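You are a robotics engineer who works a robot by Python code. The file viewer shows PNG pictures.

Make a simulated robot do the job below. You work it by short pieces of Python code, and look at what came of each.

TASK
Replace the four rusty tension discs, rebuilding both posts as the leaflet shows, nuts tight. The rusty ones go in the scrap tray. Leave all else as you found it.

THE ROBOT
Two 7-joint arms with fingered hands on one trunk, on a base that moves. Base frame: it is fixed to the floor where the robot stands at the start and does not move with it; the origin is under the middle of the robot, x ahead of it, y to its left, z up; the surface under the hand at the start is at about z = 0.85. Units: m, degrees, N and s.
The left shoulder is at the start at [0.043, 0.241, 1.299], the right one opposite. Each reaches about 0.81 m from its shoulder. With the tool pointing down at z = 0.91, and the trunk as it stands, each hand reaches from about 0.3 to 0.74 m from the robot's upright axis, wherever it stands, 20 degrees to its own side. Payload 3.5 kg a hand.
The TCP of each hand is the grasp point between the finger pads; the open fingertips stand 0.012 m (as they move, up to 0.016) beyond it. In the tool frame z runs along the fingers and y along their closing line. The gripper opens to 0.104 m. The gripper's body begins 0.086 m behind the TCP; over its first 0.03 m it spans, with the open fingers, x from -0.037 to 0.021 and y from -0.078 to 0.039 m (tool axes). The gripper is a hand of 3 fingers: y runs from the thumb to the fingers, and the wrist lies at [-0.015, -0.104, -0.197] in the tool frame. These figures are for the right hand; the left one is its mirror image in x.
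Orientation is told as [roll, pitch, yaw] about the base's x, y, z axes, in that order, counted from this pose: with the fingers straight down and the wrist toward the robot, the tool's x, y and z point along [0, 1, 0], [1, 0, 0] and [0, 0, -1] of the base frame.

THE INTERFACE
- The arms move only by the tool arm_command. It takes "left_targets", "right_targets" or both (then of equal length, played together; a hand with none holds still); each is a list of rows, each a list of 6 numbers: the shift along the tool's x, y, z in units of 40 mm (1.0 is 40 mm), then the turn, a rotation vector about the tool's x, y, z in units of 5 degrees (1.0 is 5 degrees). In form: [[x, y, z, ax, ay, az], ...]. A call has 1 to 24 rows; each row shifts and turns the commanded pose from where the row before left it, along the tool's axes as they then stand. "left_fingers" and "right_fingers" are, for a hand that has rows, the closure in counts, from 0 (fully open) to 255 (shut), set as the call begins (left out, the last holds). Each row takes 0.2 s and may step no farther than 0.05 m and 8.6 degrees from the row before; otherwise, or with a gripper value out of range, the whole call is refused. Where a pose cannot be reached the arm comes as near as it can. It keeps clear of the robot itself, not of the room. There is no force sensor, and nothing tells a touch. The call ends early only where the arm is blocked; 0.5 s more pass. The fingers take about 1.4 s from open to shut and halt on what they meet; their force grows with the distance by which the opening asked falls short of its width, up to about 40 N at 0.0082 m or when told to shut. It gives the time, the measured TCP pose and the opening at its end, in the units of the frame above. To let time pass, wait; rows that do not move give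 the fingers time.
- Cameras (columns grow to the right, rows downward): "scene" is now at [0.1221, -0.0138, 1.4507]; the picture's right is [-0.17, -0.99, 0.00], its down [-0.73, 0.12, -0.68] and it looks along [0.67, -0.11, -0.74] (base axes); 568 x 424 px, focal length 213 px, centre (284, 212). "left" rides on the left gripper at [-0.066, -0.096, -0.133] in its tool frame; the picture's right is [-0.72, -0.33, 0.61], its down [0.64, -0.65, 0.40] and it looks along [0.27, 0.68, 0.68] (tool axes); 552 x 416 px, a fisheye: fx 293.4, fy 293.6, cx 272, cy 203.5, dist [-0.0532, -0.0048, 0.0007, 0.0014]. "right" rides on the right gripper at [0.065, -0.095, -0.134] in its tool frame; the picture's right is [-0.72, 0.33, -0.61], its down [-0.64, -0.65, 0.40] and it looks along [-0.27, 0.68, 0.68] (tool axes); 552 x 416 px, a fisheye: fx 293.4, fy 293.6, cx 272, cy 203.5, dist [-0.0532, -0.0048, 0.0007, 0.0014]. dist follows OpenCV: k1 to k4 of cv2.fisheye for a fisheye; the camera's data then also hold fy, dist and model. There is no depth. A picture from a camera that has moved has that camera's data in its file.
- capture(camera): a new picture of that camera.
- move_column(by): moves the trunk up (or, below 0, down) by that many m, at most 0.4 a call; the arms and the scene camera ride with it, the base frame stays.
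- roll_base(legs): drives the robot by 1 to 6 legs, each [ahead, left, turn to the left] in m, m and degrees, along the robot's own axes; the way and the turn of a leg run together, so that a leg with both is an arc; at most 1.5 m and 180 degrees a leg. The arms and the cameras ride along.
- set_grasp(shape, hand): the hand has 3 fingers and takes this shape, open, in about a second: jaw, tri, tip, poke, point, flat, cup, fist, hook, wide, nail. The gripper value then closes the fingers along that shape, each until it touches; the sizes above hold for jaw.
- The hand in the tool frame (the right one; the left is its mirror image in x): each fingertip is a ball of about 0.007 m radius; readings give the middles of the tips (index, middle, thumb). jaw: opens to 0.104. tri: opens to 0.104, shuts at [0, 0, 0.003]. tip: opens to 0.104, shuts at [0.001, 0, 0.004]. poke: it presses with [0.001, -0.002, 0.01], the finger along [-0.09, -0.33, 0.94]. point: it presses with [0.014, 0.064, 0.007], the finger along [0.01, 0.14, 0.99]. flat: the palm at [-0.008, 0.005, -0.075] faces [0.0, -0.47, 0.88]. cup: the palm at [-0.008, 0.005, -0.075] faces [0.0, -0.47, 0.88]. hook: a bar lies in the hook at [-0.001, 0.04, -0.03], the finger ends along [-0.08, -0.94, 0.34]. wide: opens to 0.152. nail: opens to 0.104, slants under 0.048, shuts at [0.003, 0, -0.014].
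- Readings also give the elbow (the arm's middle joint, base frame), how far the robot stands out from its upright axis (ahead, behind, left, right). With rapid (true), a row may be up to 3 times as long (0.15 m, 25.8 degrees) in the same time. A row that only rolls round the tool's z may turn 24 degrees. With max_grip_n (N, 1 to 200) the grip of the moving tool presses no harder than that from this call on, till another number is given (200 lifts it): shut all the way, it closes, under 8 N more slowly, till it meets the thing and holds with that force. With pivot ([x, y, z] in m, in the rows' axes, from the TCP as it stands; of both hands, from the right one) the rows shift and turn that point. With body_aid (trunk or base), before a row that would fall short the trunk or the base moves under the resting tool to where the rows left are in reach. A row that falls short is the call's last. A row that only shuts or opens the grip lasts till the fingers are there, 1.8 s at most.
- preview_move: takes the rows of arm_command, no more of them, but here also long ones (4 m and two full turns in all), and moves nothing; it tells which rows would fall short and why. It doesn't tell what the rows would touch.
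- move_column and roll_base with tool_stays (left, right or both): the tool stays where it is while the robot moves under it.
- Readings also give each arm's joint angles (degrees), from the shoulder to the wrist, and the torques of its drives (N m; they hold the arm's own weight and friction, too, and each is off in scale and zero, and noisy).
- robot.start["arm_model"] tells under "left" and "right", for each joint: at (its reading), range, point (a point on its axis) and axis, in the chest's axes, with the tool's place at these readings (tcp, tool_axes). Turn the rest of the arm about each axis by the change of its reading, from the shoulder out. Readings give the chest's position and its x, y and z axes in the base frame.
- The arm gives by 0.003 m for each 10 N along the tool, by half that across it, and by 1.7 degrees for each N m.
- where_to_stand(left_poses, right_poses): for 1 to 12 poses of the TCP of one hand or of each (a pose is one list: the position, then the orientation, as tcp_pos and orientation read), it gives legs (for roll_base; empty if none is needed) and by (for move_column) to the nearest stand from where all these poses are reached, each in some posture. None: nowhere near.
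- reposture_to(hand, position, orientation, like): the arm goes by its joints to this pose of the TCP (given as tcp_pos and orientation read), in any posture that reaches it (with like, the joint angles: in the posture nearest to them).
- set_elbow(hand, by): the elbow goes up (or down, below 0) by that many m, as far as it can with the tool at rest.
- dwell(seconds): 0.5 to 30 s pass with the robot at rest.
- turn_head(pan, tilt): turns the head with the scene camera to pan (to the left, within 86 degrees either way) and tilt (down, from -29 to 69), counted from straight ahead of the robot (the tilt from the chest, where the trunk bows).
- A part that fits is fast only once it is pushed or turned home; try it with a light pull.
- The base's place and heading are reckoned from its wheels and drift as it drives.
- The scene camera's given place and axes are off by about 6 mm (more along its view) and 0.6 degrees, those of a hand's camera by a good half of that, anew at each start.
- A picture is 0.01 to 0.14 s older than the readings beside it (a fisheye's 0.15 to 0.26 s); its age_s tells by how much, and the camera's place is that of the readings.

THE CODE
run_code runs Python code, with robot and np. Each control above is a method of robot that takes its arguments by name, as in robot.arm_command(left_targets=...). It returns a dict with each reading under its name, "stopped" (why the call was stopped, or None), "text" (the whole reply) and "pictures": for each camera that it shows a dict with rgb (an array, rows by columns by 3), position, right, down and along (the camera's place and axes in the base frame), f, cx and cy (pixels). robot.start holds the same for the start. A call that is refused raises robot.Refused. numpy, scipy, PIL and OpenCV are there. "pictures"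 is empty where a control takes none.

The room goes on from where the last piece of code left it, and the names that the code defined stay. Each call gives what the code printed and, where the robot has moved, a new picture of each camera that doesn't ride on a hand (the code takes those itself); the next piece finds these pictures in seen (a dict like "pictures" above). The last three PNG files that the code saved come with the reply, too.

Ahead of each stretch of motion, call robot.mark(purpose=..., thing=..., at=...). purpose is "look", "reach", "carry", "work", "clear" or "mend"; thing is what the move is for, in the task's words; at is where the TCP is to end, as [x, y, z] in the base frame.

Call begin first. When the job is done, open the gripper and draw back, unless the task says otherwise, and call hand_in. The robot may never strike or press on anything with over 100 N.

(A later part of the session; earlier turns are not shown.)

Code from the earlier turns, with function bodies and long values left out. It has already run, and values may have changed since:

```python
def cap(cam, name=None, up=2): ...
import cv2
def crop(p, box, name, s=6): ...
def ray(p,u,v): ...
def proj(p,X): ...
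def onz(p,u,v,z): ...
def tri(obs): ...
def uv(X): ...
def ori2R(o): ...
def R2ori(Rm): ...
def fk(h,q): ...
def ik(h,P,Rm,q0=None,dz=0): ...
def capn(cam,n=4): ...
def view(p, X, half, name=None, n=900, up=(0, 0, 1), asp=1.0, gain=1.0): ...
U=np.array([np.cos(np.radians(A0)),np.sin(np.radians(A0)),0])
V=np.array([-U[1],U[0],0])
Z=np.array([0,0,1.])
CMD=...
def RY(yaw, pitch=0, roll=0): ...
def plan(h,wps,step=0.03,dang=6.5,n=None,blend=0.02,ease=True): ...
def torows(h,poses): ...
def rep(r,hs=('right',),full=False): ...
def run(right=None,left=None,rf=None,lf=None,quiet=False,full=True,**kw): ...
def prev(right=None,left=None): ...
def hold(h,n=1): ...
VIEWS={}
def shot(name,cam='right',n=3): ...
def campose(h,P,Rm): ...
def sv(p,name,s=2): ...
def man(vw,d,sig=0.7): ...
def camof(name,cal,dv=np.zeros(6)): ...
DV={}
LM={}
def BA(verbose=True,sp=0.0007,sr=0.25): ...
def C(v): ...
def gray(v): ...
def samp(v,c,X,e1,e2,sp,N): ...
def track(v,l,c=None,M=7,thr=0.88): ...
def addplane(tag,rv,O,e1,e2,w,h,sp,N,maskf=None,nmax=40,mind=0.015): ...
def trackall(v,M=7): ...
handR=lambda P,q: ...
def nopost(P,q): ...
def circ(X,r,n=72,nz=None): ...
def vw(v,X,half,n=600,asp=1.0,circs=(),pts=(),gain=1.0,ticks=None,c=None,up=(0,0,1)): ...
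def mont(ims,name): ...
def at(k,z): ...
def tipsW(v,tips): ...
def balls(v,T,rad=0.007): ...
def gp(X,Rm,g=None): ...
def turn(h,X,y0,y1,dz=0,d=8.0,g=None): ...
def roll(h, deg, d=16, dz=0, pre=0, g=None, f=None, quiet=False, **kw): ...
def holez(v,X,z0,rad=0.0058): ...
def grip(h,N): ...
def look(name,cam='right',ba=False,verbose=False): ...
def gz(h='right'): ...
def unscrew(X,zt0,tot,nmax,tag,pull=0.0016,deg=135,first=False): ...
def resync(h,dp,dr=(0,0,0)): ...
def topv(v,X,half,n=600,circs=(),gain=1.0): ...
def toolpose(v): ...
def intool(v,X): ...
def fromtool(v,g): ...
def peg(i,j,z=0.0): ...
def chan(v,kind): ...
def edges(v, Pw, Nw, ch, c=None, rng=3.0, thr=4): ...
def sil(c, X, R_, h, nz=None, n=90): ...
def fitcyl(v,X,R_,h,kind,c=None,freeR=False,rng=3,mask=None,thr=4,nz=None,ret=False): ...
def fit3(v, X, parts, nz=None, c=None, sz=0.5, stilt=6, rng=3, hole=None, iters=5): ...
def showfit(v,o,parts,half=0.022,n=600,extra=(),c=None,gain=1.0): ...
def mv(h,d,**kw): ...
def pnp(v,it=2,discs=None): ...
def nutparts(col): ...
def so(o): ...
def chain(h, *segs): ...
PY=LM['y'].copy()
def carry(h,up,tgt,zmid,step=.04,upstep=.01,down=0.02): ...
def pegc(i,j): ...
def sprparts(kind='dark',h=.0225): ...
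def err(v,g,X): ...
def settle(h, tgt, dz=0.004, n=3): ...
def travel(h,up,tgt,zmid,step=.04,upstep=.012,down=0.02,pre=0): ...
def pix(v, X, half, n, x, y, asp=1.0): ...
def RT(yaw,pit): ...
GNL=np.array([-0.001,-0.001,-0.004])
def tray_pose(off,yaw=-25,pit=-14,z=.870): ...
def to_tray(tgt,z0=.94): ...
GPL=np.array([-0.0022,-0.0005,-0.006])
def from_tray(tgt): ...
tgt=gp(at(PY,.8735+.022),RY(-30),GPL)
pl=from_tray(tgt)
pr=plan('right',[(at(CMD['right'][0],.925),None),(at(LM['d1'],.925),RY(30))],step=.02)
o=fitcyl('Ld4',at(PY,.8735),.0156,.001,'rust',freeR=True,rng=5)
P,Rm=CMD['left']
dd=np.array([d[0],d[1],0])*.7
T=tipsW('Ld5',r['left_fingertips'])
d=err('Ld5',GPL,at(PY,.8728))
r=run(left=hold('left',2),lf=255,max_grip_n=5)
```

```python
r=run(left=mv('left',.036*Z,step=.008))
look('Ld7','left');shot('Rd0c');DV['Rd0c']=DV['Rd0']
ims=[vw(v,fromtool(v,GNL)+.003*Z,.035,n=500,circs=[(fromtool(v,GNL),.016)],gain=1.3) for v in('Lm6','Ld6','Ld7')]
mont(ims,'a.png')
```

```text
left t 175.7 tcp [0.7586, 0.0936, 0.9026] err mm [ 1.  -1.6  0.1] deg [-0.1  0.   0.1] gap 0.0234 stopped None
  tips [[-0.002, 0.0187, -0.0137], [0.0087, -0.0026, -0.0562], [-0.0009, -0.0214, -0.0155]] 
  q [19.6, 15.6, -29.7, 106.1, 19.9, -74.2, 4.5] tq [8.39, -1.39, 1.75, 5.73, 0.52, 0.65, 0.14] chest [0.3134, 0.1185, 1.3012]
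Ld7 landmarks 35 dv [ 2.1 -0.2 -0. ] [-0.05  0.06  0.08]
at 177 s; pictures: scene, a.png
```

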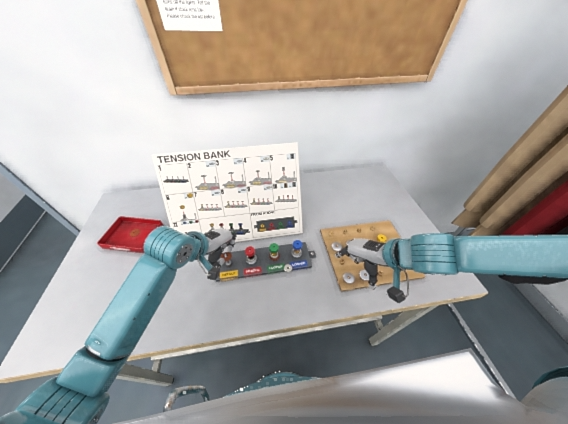

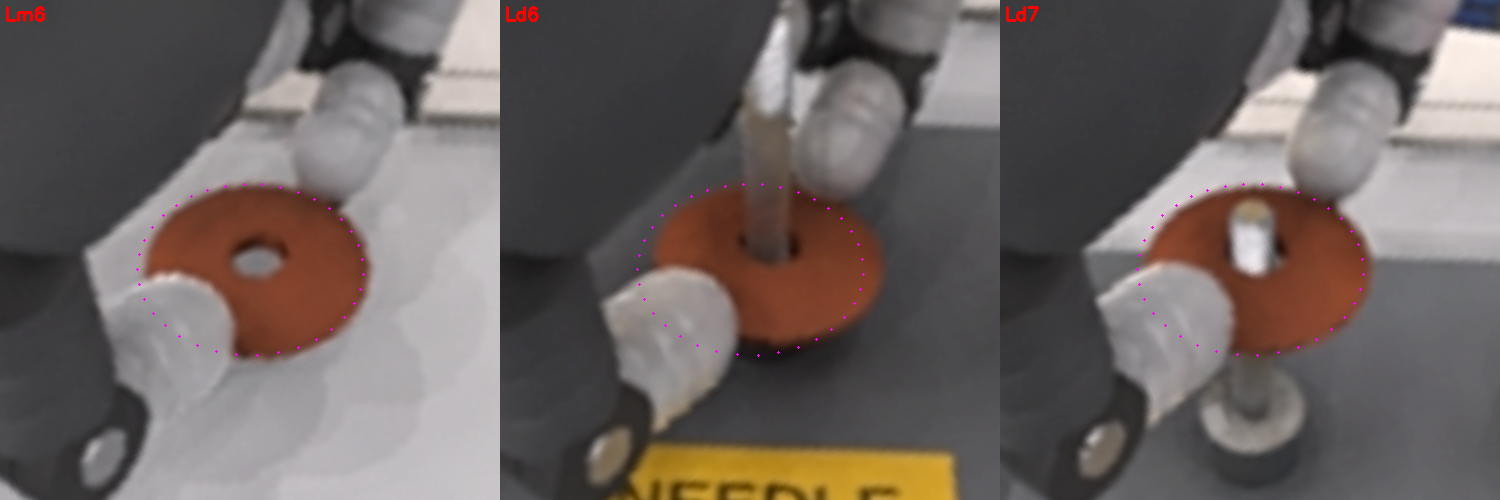

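```python
GPR=np.array([0.0022,-0.0005,-0.006])
tgt=tray_pose(-.035,-13,-15,.872)
pl=chain('left',lambda:mv('left',.02*Z,step=.01,ease=False),lambda:to_tray(tgt))
tR=gp(at(LM['d1'],.8675+.012),RY(30),GPR)
pr=chain('right',lambda:hold('right',8),lambda:plan('right',[(tR[0]+.005*Z,tR[1])],step=.012),lambda:settle('right',tR,.005))
t=robot.preview_move(left_targets=torows('left',pl))['text'];print(t)
robot.mark(purpose="carry",thing="lower rusty disc, yellow post",at=tgt[0].tolist())
r=run(left=pl,right=pr,rf=150)
shot('Lt4','left');BOARD=['d2','d3','d4'];look('Rd1');T=tipsW('Rd1',r['right_fingertips'])
o=fitcyl('Rd1',LM['d1'],.0159,.001,'steelwood');print(o,LM['d1'])
d=err('Rd1',GPR,at(LM['d1'],.8675))
mont([cv2.resize(VIEWS['Lt4']['rgb'],(828,624)),vw('Rd1',LM['d1']+.008*Z,.04,n=750,circs=[(LM['d1'],.016)]+balls('Rd1',T))],'a.png')
```

```text
every row is in reach
left fingertips at the last pose, as now bent (base frame): [[1.011, 0.316, 0.886], [0.987, 0.342, 0.923], [0.977, 0.336, 0.878]]
right t 184.0 tcp [0.5656, -0.2098, 0.8749] err mm [-2.7 -0.8  1.4] deg [-0.1 -0.  -0.1] gap 0.0434 stopped None
  tips [[0.0016, 0.0277, -0.0145], [-0.0087, -0.004, -0.0477], [0.0014, -0.0288, -0.0154]] 
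  q [59.9, 70.0, -102.8, 122.8, 15.8, -35.2, 60.0] tq [6.54, 4.79, 2.66, 2.45, -0.09, 0.22, 0.04] chest [0.3132, 0.1182, 1.3007]
left t 184.0 tcp [0.9993, 0.3275, 0.8697] err mm [1.3 2.1 1.3] deg [-0.1  0.  -0.3] gap 0.0 stopped None
  tips [[-0.0057, 0.0028, -0.0142], [0.0087, -0.0026, -0.0562], [-0.0028, -0.0083, -0.0147]] 
  q [36.5, 25.4, -4.8, 50.8, 55.7, -40.6, -41.7] tq [11.13, 5.02, 2.3, 5.32, 0.2, 0.53, 0.09] chest [0.3132, 0.1182, 1.3007]
Rd1 landmarks 10 dv [-2.  -0.1  0.6] [ 0.01 -0.09 -0.07]
(array([ 0.5673, -0.2072,  0.8676]), 0.0159, 76, 0.1881275441094517) [ 0.5673 -0.207   0.8676]
Rd1 part at [ 0.5653 -0.2071  0.8801] to target mm [  2.    0.1 -12.6]
at 184 s; pictures: scene, a.png
```

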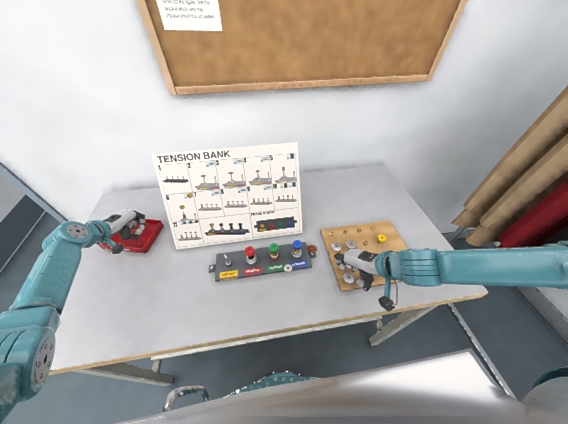

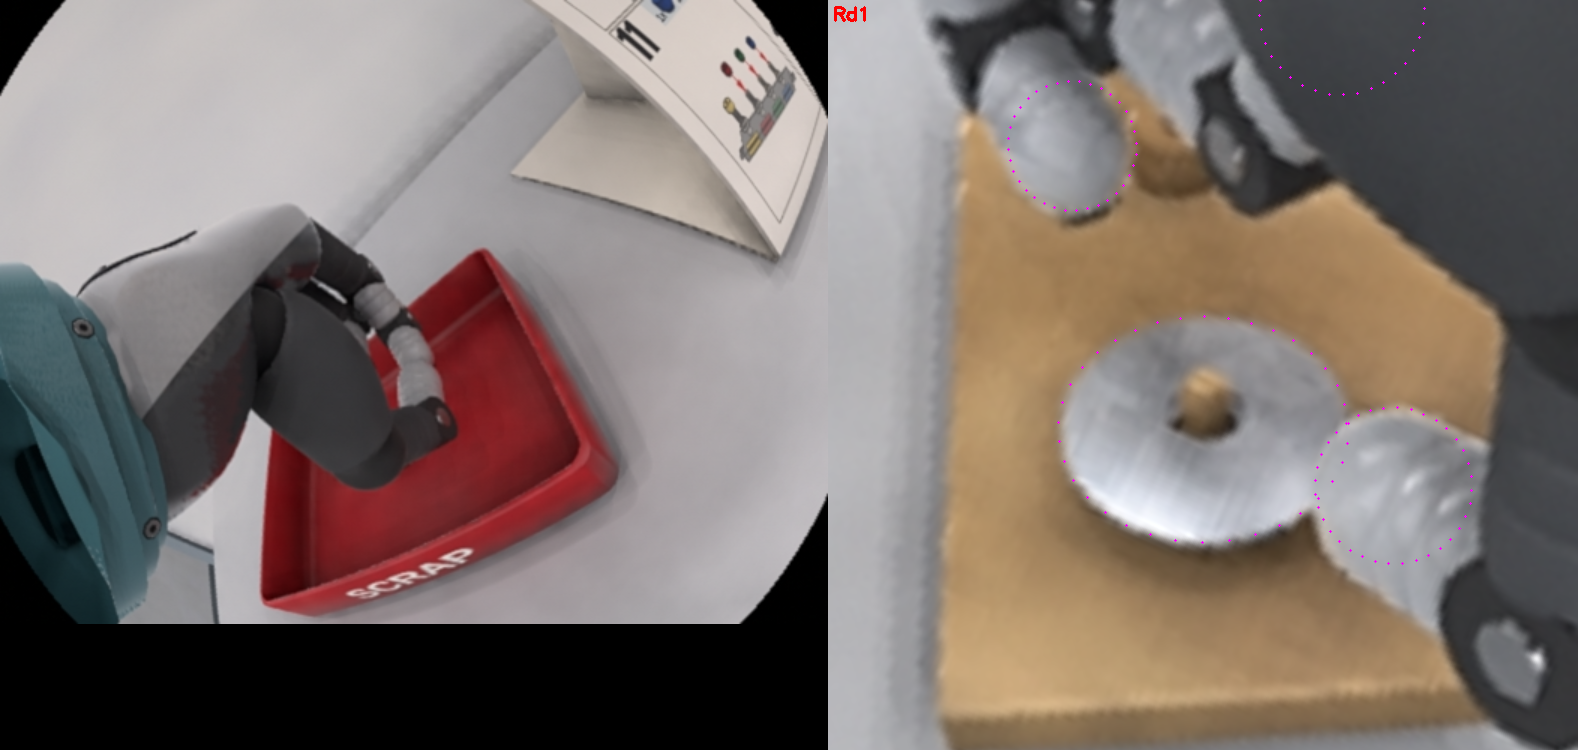

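```python
def jac_at(h,q,g=np.zeros(3)):
    p0,R0_,_=fk(h,q);x0=p0+R0_@g;J=np.zeros((3,7))
    for i in range(7):
        q2=np.array(q,float);q2[i]+=.01;p,R_,_=fk(h,q2);J[:,i]=R0_.T@(p+R_@g-x0)/np.radians(.01)
    return J
def force(h,q,dt,w=(1.2,1.2,.8,.6,.12,.12,.05)):
    J=jac_at(h,q,np.array([0,0,-.004]));w=np.array(w)
    F=np.linalg.lstsq(J.T/w[:,None],np.array(dt)/w,rcond=None)[0];return F,np.array(dt)-J.T@F
free=np.array([8.0,-0.4,2.1,5.0,-0.11,0.53,0.06])
print('force the hand exerts, tool axes')
print(force('left',[19.6,15.6,-29.7,106.1,19.9,-74.2,4.5],np.array([8.39,-1.39,1.75,5.73,0.52,0.65,0.14])-free))
print(force('left',[17.6,15.6,-30.2,101,19.2,-67.5,2.9],np.array([6.45,0.58,1.58,4.44,0.12,0.28,0.02])-[7.53,-0.3,2.1,4.95,-0.11,0.59,0.04]))
shot('S6','scene',8)
RD=onz(C('S6'),312,248,.856);print(RD)
mont([vw(v,RD,.04,n=700,gain=1.1) for v in('S6','Rd1')],'a.png');sv(VIEWS['Rd1'],'b.png')
ims=[vw(v,fromtool(v,GNL)+.003*Z,.03,n=700,circs=[(fromtool(v,GNL),.016)],gain=1.5,up=-toolpose(v)[1][:,2]) for v in('Lm6','Ld7')];mont(ims,'c.png')
```

```text
force the hand exerts, tool axes
(array([-2.6061, -0.6696, -1.8718]), array([ 0.3578,  0.2812,  0.3577, -0.1832,  0.0389,  0.0073, -0.0146]))
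(array([-0.8693, -1.117 ,  1.2063]), array([ 0.0213,  0.8608,  0.0548, -0.0401,  0.0423,  0.0221, -0.0241]))
[ 0.7024 -0.1663  0.856 ]
at 184 s; pictures: a.png, b.png, c.png
```

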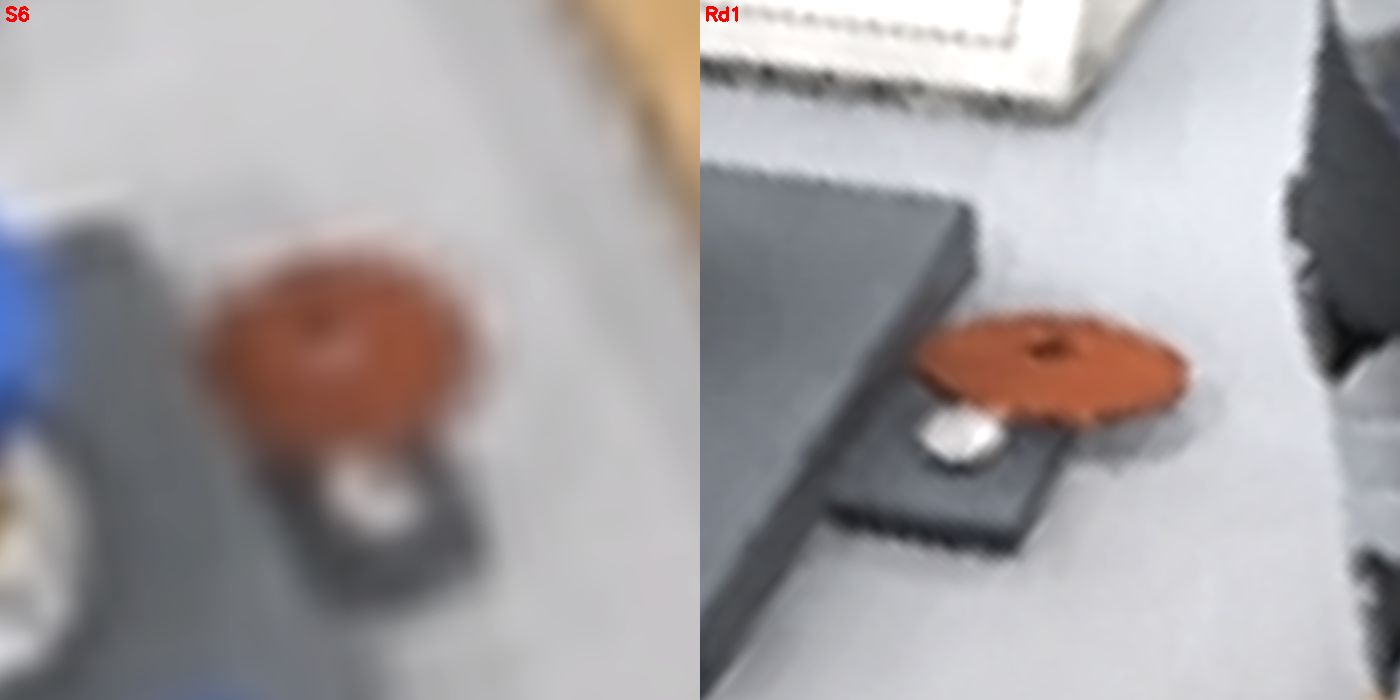

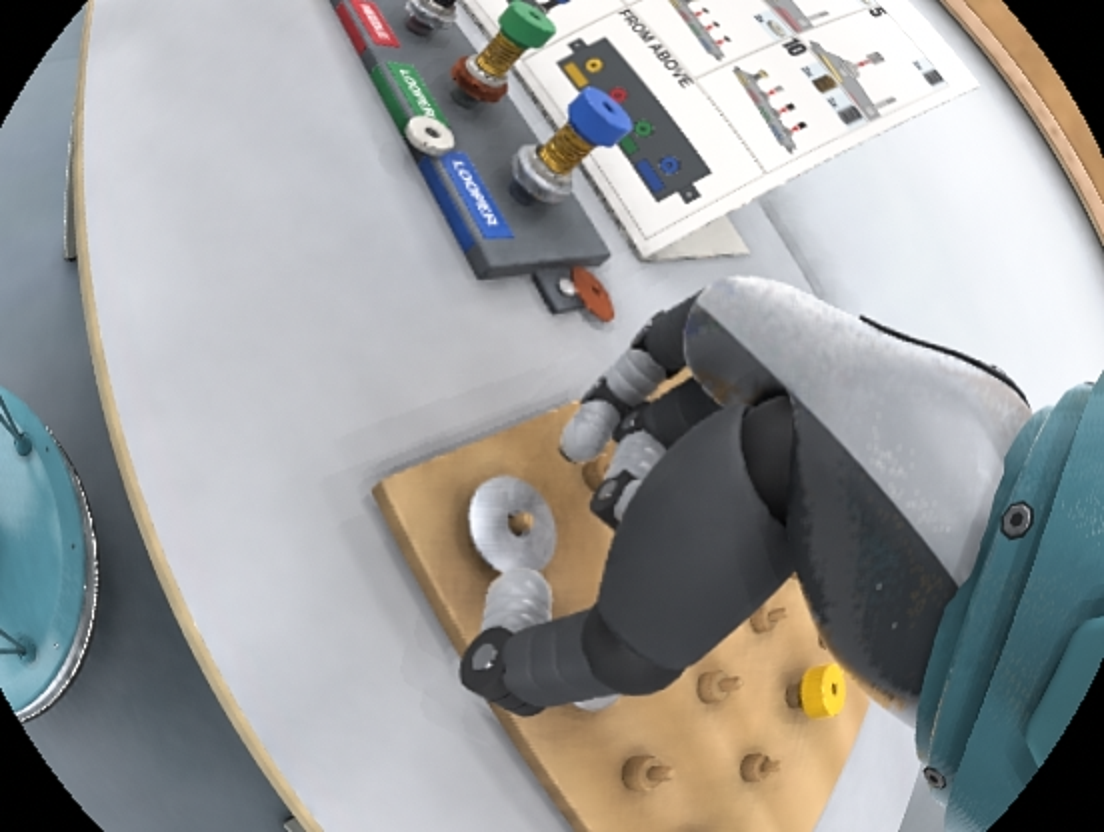

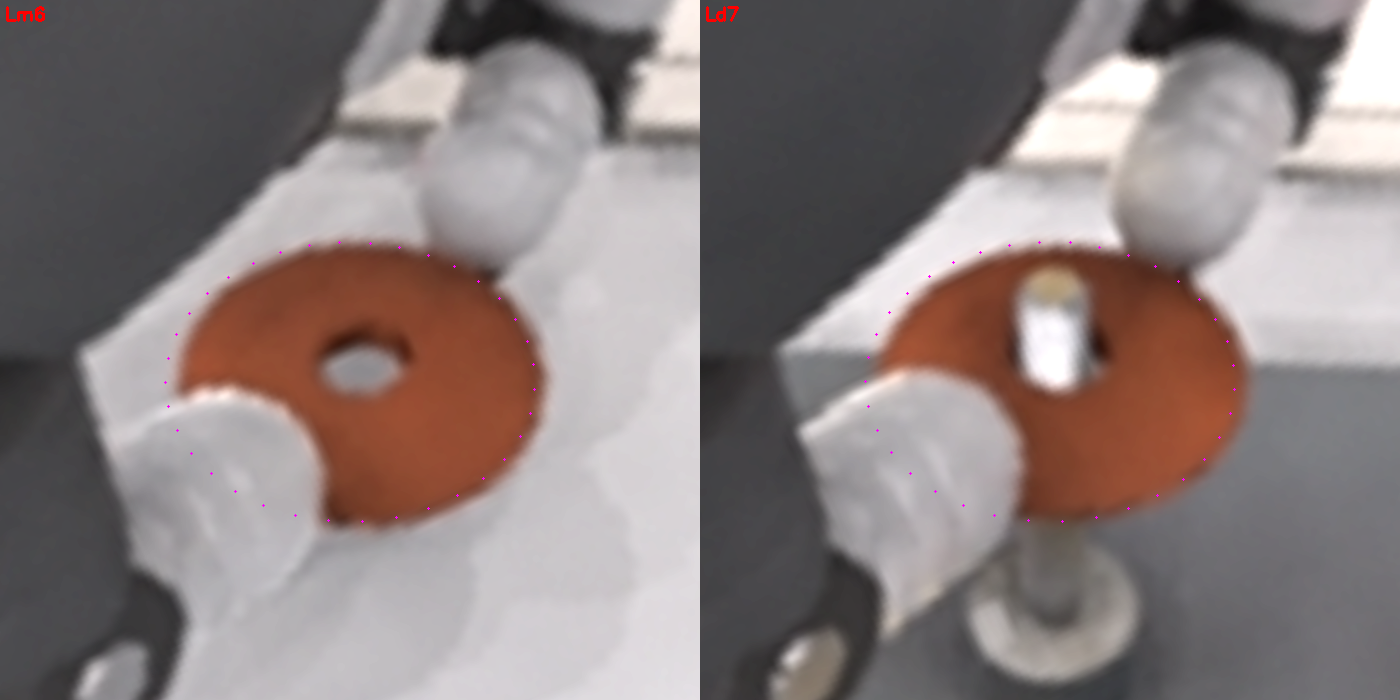

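```python
def watch(X): return (at(X+0.18*V-0.05*U,.955),RY(-50))
tL=watch(PY);P=CMD['left'][0].copy()
pl=plan('left',[(at(P-.008*U,.92),None),(at(P-.12*U,.95),RT(-30,-6)),tL],step=.035,blend=.05)
P,Rm=CMD['right'];dd=np.array([d[0],d[1],0])*.8
GPR=np.array([0.0012,-0.0008,-0.0065])
d=err('Rd1',GPR,at(LM['d1'],.8675));dd=np.array([d[0],d[1],0])*.8
pr=[(P+dd*k+d[2]*f*Z,Rm) for k,f in((.6,.1),(1,.4),(1,.7),(1,.9),(1,1))]
robot.mark(purpose="reach",thing="new dome-up disc",at=pr[-1][0].tolist())
r=run(left=pl,right=pr,lf=150)
look('Rd2');T=tipsW('Rd2',r['right_fingertips']);d=err('Rd2',GPR,at(LM['d1'],.8675));look('Lw5','left')
def mirror(im): return im[:,::-1].copy()
mont([vw('Rd2',fromtool('Rd2',GPR),.04,n=750,circs=[(LM['d1'],.016)]+balls('Rd2',T)),mirror(vw('Ld5',fromtool('Ld5',GPL),.04,n=750,gain=1.3))],'a.png')
mont([vw('Lw5',at(PY,.895),.035,n=600,circs=[(at(PY,.872),.007),(at(PY,.914),.003)],pts=[at(PY,.917)],gain=1.2)],'b.png')
```

```text
Rd1 part at [ 0.5652 -0.2081  0.8806] to target mm [  2.1   1.1 -13.1]
right t 186.8 tcp [0.5677, -0.2085, 0.8617] err mm [-2.3 -0.4  1.3] deg [-0.1 -0.  -0.1] gap 0.0434 stopped None
  tips [[0.0016, 0.0277, -0.0145], [-0.0087, -0.004, -0.0477], [0.0014, -0.0288, -0.0154]] 
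  q [58.0, 68.2, -102.4, 120.3, 13.8, -34.3, 61.3] tq [6.66, 4.26, 2.45, 2.7, -0.14, 0.17, 0.03] chest [0.3132, 0.1182, 1.3009]
left t 186.8 tcp [0.7602, 0.283, 0.954] err mm [ 1.1  1.5 -1. ] deg [ 0.1 -0.1 -0. ] gap 0.0419 stopped None
  tips [[-0.0009, 0.0274, -0.0138], [0.0092, -0.0037, -0.0468], [-0.001, -0.0285, -0.0144]] 
  q [9.4, 43.4, -5.5, 113.5, 64.4, -76.0, -28.6] tq [6.46, 7.21, 3.79, 3.51, 0.19, 0.32, 0.07] chest [0.3132, 0.1182, 1.3009]
Rd2 landmarks 8 dv [-1.1  0.   1. ] [-0.06 -0.13 -0.1 ]
Rd2 part at [ 0.5678 -0.2071  0.868 ] to target mm [-0.5  0.1 -0.5]
Lw5 landmarks 41 dv [ 1.9  1.5 -0.8] [ 0.   -0.23  0.08]
at 187 s; pictures: scene, a.png, b.png
```

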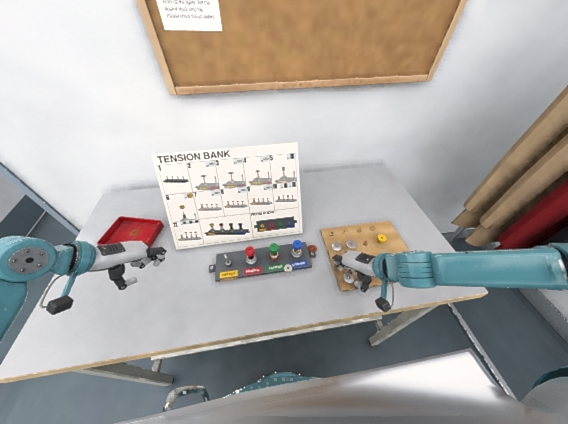

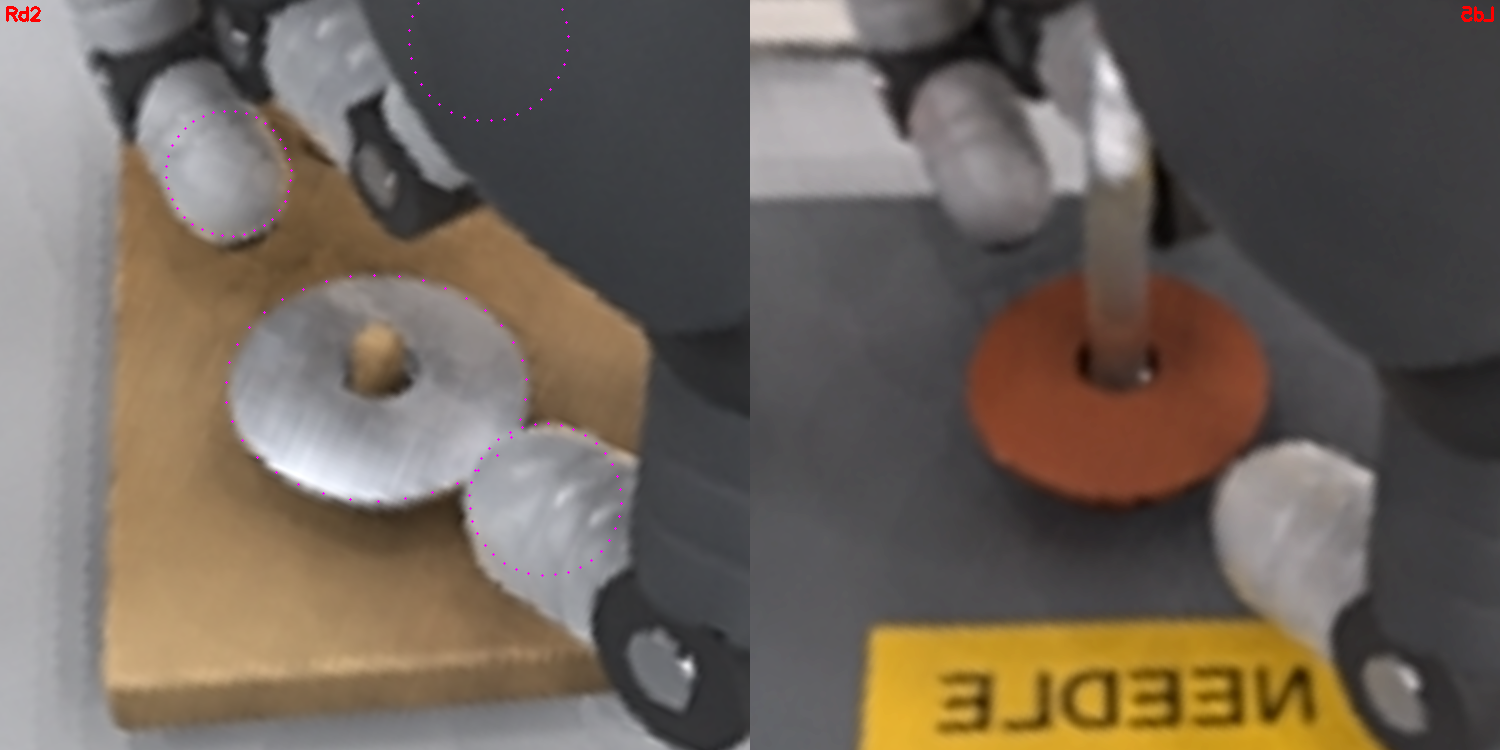

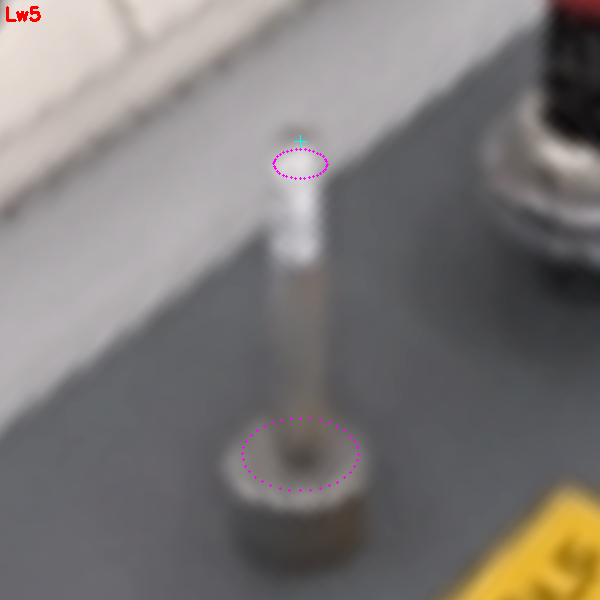

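```python
robot.mark(purpose="carry",thing="new dome-up disc",at=(CMD['right'][0]+.012*Z).tolist())
r=run(right=hold('right',2),rf=255,max_grip_n=3)
look('Rd3')
r=run(right=mv('right',.006*Z,n=2),max_grip_n=3)
look('Rd4')
GNR=np.array([0.0012,-0.001,-0.0048])
mont([vw(v,fromtool(v,GNR)+.003*Z,.03,n=500,circs=[(fromtool(v,GNR),.016)]) for v in('Rd3','Rd4')]+[mirror(vw('Lm6',fromtool('Lm6',GNL)+.003*Z,.03,n=500,circs=[(fromtool('Lm6',GNL),.016)],gain=1.4))],'a.png')
```

```text
right t 188.4 tcp [0.5679, -0.2084, 0.8621] err mm [-2.1 -0.3  1.7] deg [-0.1 -0.  -0.1] gap 0.0252 stopped None
  tips [[0.0021, 0.019, -0.013], [-0.0089, -0.003, -0.0527], [0.0022, -0.0223, -0.0137]] 
  q [58.1, 68.2, -102.4, 120.4, 13.9, -34.3, 61.3] tq [6.59, 4.68, 2.13, 2.76, -0.01, 0.09, 0.08] chest [0.313, 0.1183, 1.301]
Rd3 landmarks 9 dv [-0.8 -0.2  1. ] [ 0.01 -0.16 -0.05]
right t 189.1 tcp [0.5686, -0.2082, 0.866] err mm [-1.4 -0.1 -0.4] deg [-0.1  0.1 -0.1] gap 0.0248 stopped None
  tips [[0.0021, 0.019, -0.013], [-0.0093, -0.0038, -0.0532], [0.0022, -0.0223, -0.0137]] 
  q [58.5, 68.5, -102.3, 121.1, 14.6, -34.9, 60.8] tq [7.41, 4.05, 3.46, 3.47, -0.14, 0.64, 0.13] chest [0.313, 0.118, 1.3009]
Rd4 landmarks 9 dv [-1.6  0.3 -1.6] [-0.15 -0.   -0.12]
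at 189 s; pictures: scene, a.png
```

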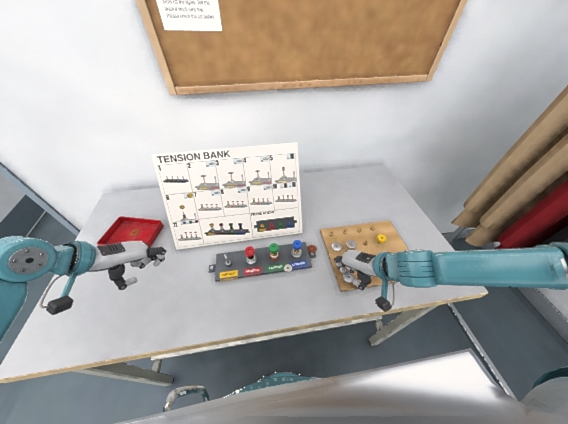

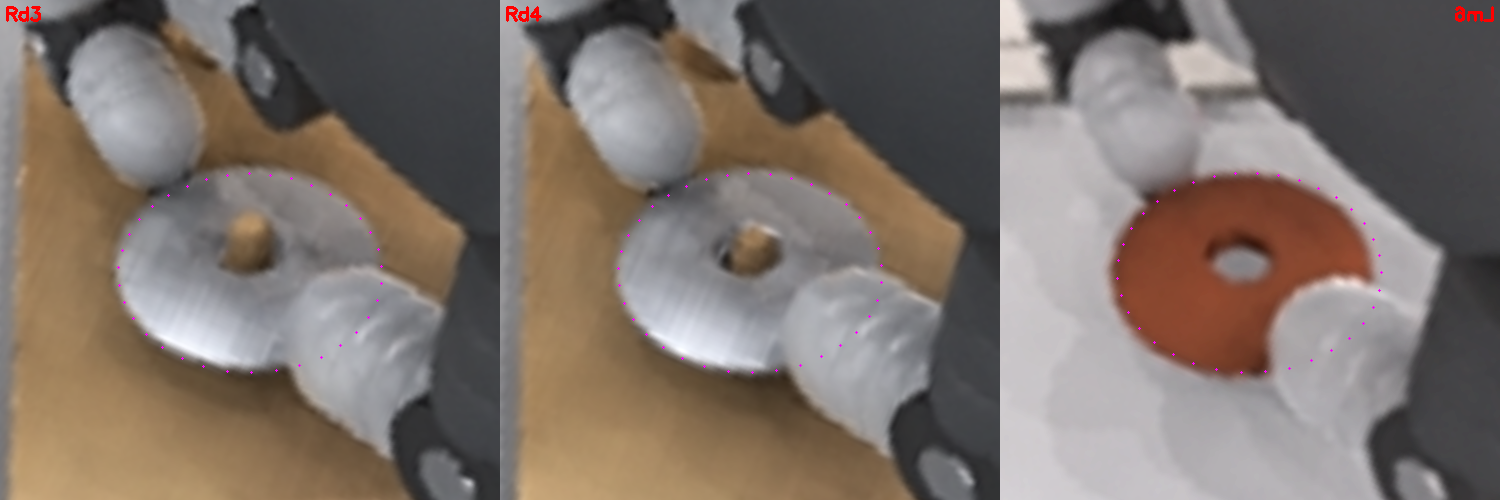

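```python
def to_post(X,g,z,yaw=30,step=.025):
    tgt=gp(at(X,z),RY(yaw),g);P=CMD['right'][0].copy();t2=(tgt[0]+.005*Z,tgt[1]);zz=max(t2[0][2]+.004,.936)
    return chain('right',lambda:mv('right',.012*Z,step=.006,ease=False),
      lambda:plan('right',[(at(P,P[2]+.035),None),(at(tgt[0]-.045*U-.07*V,zz+.004),tgt[1]),(at(tgt[0],zz),None),t2],step=step,blend=.04),lambda:settle('right',tgt,.005))
pr=to_post(PY,GNR,.926)
robot.mark(purpose="carry",thing="new dome-up disc",at=pr[-1][0].tolist())
print(len(pr));r=run(right=pr,max_grip_n=3)
look('Rd5');look('Ld8','left')
X=fromtool('Rd5',GNR);print(X,PY)
cs=[(X,.016),(X+.003*Z,.004)]
mont([vw('Rd5',X-.005*Z,.03,n=750,circs=cs,pts=[at(PY,.917)]),vw('Ld8',X-.005*Z,.03,n=750,circs=cs,pts=[at(PY,.917)],gain=1.2)],'a.png')
```

```text
24
right t 194.3 tcp [0.7583, 0.0929, 0.921] err mm [-0.6 -0.8 -0.2] deg [ 0.   0.  -0.2] gap 0.0247 stopped None
  tips [[0.0021, 0.019, -0.013], [-0.0093, -0.0038, -0.0532], [0.0022, -0.0223, -0.0137]] 
  q [67.9, 5.1, -93.6, 85.6, 31.7, -62.8, 63.6] tq [12.35, -2.3, 4.24, 1.78, -0.24, 0.21, 0.06] chest [0.3141, 0.1185, 1.3016]
Rd5 landmarks 24 dv [-1.1 -1.2 -0.5] [ 0.    0.03 -0.14]
Ld8 landmarks 34 dv [ 2.2  1.7 -0.6] [ 0.17 -0.01  0.06]
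[0.7565 0.0935 0.9255] [0.7576 0.0947 0.9227]
at 194 s; pictures: scene, a.png
```

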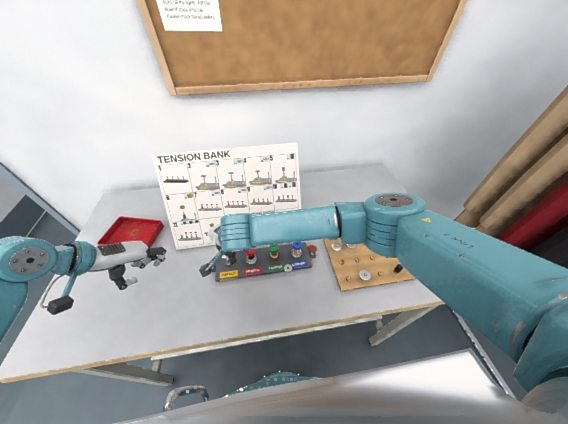

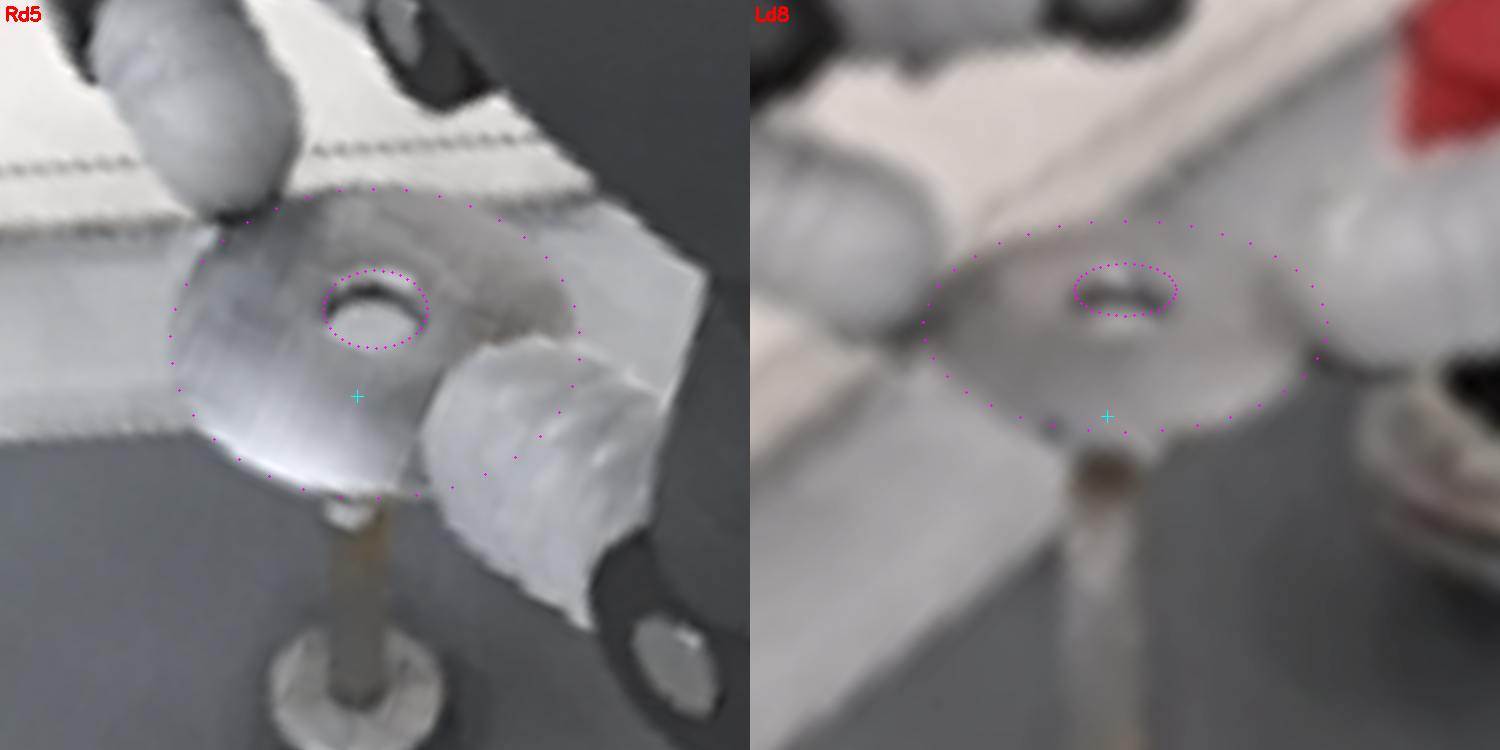

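```python
PY=np.array([0.7577,0.0949,0.9227])
GD=GNR+[0.0001,0.0002,0]
def down(h,d,zs,k=0.9,**kw):
    P,Rm=CMD[h];P=P.copy();dd=np.array([d[0],d[1],0])*k
    return run(**{h:[(P+dd*(0.8 if i==0 and len(zs)>2 else 1)-z*Z,Rm) for i,z in enumerate(zs)]},**kw)
d=err('Rd5',GD,at(PY,.9255))
r=down('right',d,[.001,.003,.006,.009,.012,.014],max_grip_n=3)
look('Rd6');look('Ld9','left')
def pair(vr,vl,g,R_=.016,half=.03,hz=.003,X0=None):
    X=fromtool(vr,g);cs=[(X,R_),(X+hz*Z,.004)]
    return [vw(vr,X-.003*Z,half,n=750,circs=cs),vw(vl,X-.003*Z,half,n=750,circs=cs,gain=1.25)]
d=err('Rd6',GD,at(PY,.8728));mont(pair('Rd6','Ld9',GD),'a.png')
```

```text
Rd5 part at [0.7566 0.0937 0.9255] to target mm [1.1 1.2 0. ]
right t 195.8 tcp [0.7596, 0.0926, 0.9066] err mm [-0.2 -2.3 -0.6] deg [-0.1 -0.  -0.1] gap 0.0248 stopped None
  tips [[0.0021, 0.019, -0.013], [-0.0093, -0.0038, -0.0532], [0.0023, -0.0235, -0.0144]] 
  q [66.5, 4.3, -94.1, 83.3, 30.5, -61.1, 63.4] tq [12.22, -2.18, 3.7, 1.66, -0.42, 0.25, 0.09] chest [0.3141, 0.1185, 1.3016]
Rd6 landmarks 25 dv [ 0.2 -1.4  0.3] [-0.04 -0.05 -0.12]
Ld9 landmarks 35 dv [ 2.1  1.8 -0.5] [ 0.19 -0.01  0.07]
Rd6 part at [0.7589 0.0945 0.9123] to target mm [ -1.2   0.4 -39.5]
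at 196 s; pictures: scene, a.png
```

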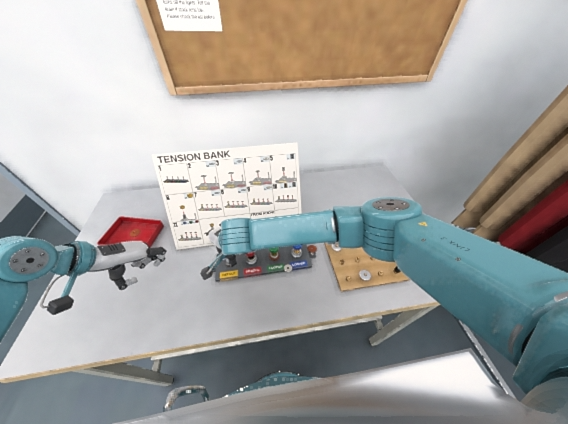

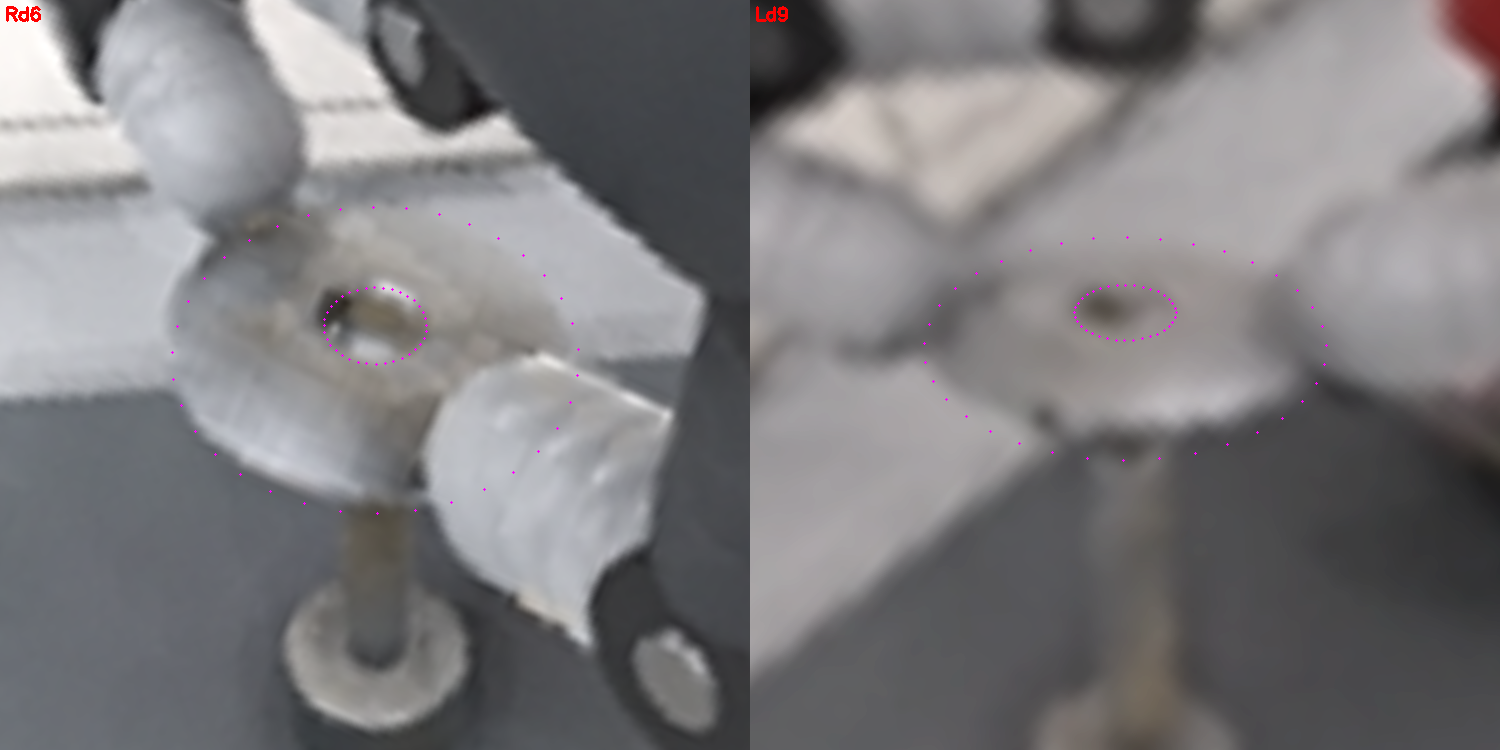

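```python
d=err('Rd6',GD+[.0005,0,0],at(PY,.8728))
r=down('right',d,[.002,.007,.014,.021,.028,.033,.0365,.0385],k=.9,max_grip_n=3)
look('Rd7');look('Ld10','left')
d=err('Rd7',GD,at(PY,.8728));mont(pair('Rd7','Ld10',GD),'a.png')
```

```text
Rd6 part at [0.7588 0.095  0.9123] to target mm [ -1.1  -0.1 -39.5]
right t 197.7 tcp [0.7573, 0.0929, 0.8693] err mm [-1.5 -1.8  0.6] deg [ 0.   0.  -0.1] gap 0.0249 stopped None
  tips [[0.0021, 0.019, -0.013], [-0.0093, -0.0038, -0.0532], [0.0022, -0.0222, -0.0146]] 
  q [62.4, 3.0, -95.4, 77.5, 26.9, -56.6, 63.4] tq [11.88, -2.63, 3.44, 2.3, -0.37, 0.21, 0.1] chest [0.3141, 0.1184, 1.3016]
Rd7 landmarks 24 dv [ 0.3 -1.   1. ] [-0.01 -0.02 -0.13]
Ld10 landmarks 37 dv [ 2.4  1.8 -0.6] [ 0.15 -0.02  0.04]
Rd7 part at [0.7581 0.0948 0.8745] to target mm [-0.4  0.1 -1.7]
at 198 s; pictures: scene, a.png
```

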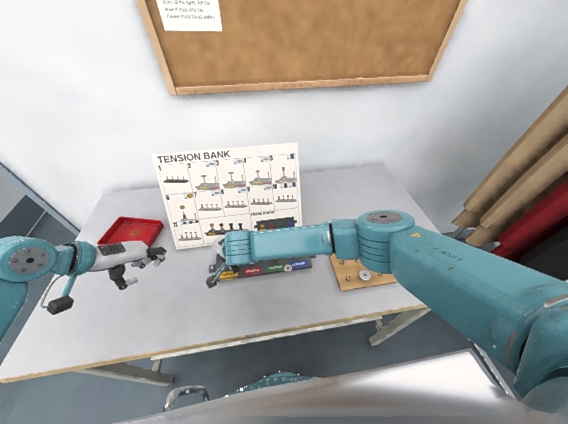

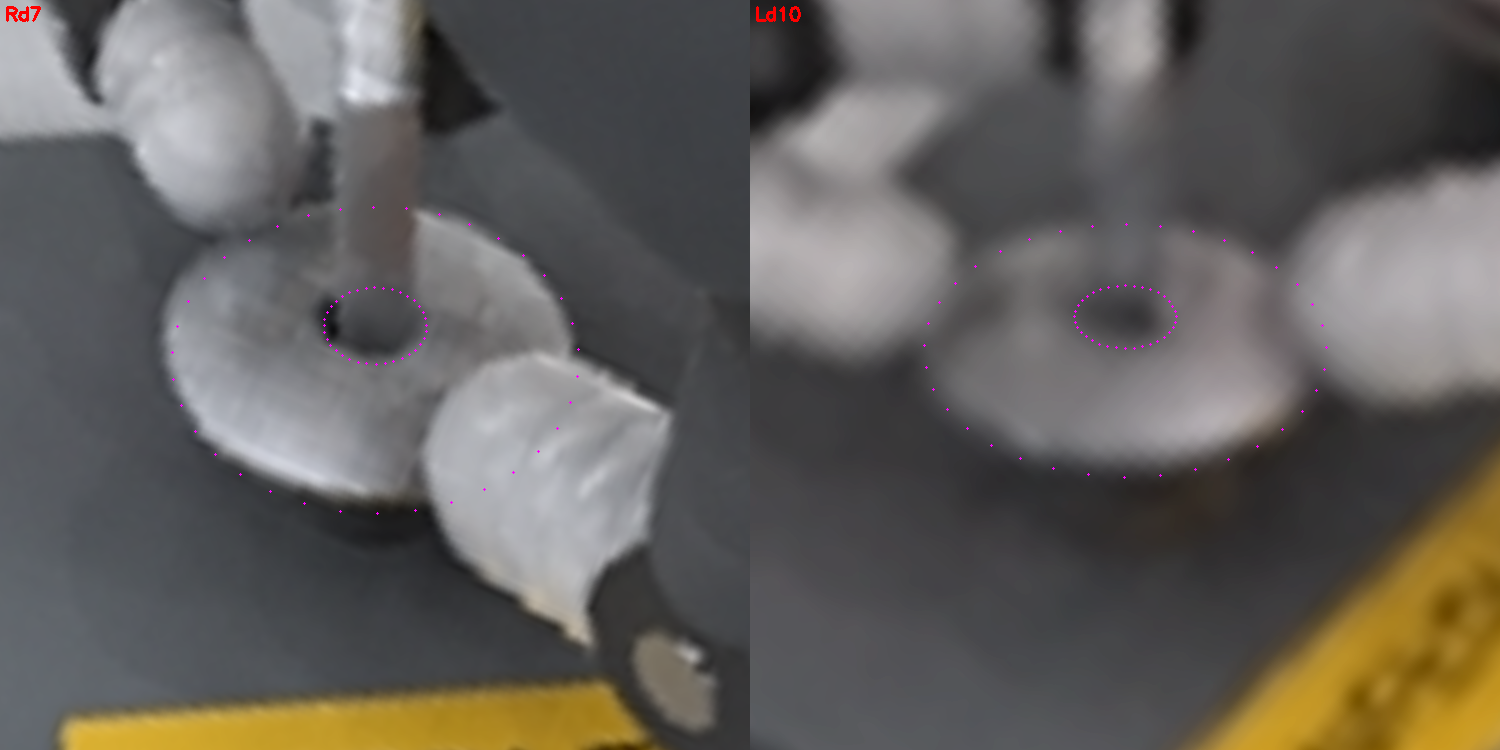

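```python
def release_up(h,f,up,step=.012,**kw):
    return run(**{h:hold(h,2)+mv(h,up*Z,step=step,ease=False)},**{h[0]+'f':f},quiet=True,**kw)
def to_board(X,g,yaw=30,zmid=.945,h='right'):
    tgt=gp(X,RY(yaw),g);P=CMD[h][0].copy();t2=(tgt[0]+.005*Z,tgt[1])
    return chain(h,lambda:plan(h,[(at(P,max(zmid,P[2]+.005)),None),(at(P-.03*U-.1*V,zmid),tgt[1]),(at(tgt[0],tgt[0][2]+.04),None),t2],step=.04,blend=.035),lambda:settle(h,tgt,.005))
robot.mark(purpose="clear",thing="new dome-up disc",at=(CMD['right'][0]+.055*Z).tolist())
r=release_up('right',150,.055)
look('Rd8');shot('Ld11','left');DV['Ld11']=DV['Ld10']
cs=[(at(PY,.8728),.016)]
mont([vw(v,at(PY,.88),.03,n=500,circs=cs,gain=1.2) for v in('Rd8','Ld11')],'a.png')
pr=to_board(at(LM['d2'],.8695+.011),GPR)
robot.mark(purpose="reach",thing="new flat-up disc",at=pr[-1][0].tolist())
r=run(right=pr)
BOARD=['d3','d4'];look('Re1');T=tipsW('Re1',r['right_fingertips'])
o=fitcyl('Re1',at(LM['d2'],.8695),.0159,.001,'steelwood');print(o,LM['d2'])
d=err('Re1',GPR,at(LM['d2'],.8695))
mont([vw('Re1',LM['d2']+.008*Z,.04,n=750,circs=[(at(LM['d2'],.8695),.016)]+balls('Re1',T))],'b.png')
```

```text
Rd8 landmarks 23 dv [-0.3 -0.8 -2.8] [ 0.03 -0.03 -0.16]
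right t 204.1 tcp [0.5521, -0.2558, 0.8737] err mm [-2.8  0.2 -0.3] deg [ 0.   0.  -0.1] gap 0.0433 stopped None
  tips [[0.0016, 0.0286, -0.0126], [-0.0091, -0.0035, -0.0464], [0.0006, -0.0297, -0.0156]] 
  q [61.2, 76.5, -104.1, 119.5, 21.0, -26.1, 52.8] tq [5.24, 4.56, 3.09, 1.8, -0.11, 0.2, 0.14] chest [0.315, 0.1182, 1.299]
Re1 landmarks 6 dv [-0.9  0.5 -0.4] [-0.04 -0.17 -0.06]
(array([ 0.5539, -0.2547,  0.8695]), 0.0159, 75, 0.12422898260184091) [ 0.5538 -0.255   0.869 ]
Re1 part at [ 0.5529 -0.2545  0.8801] to target mm [  0.9  -0.5 -10.6]
at 204 s; pictures: scene, a.png, b.png
```

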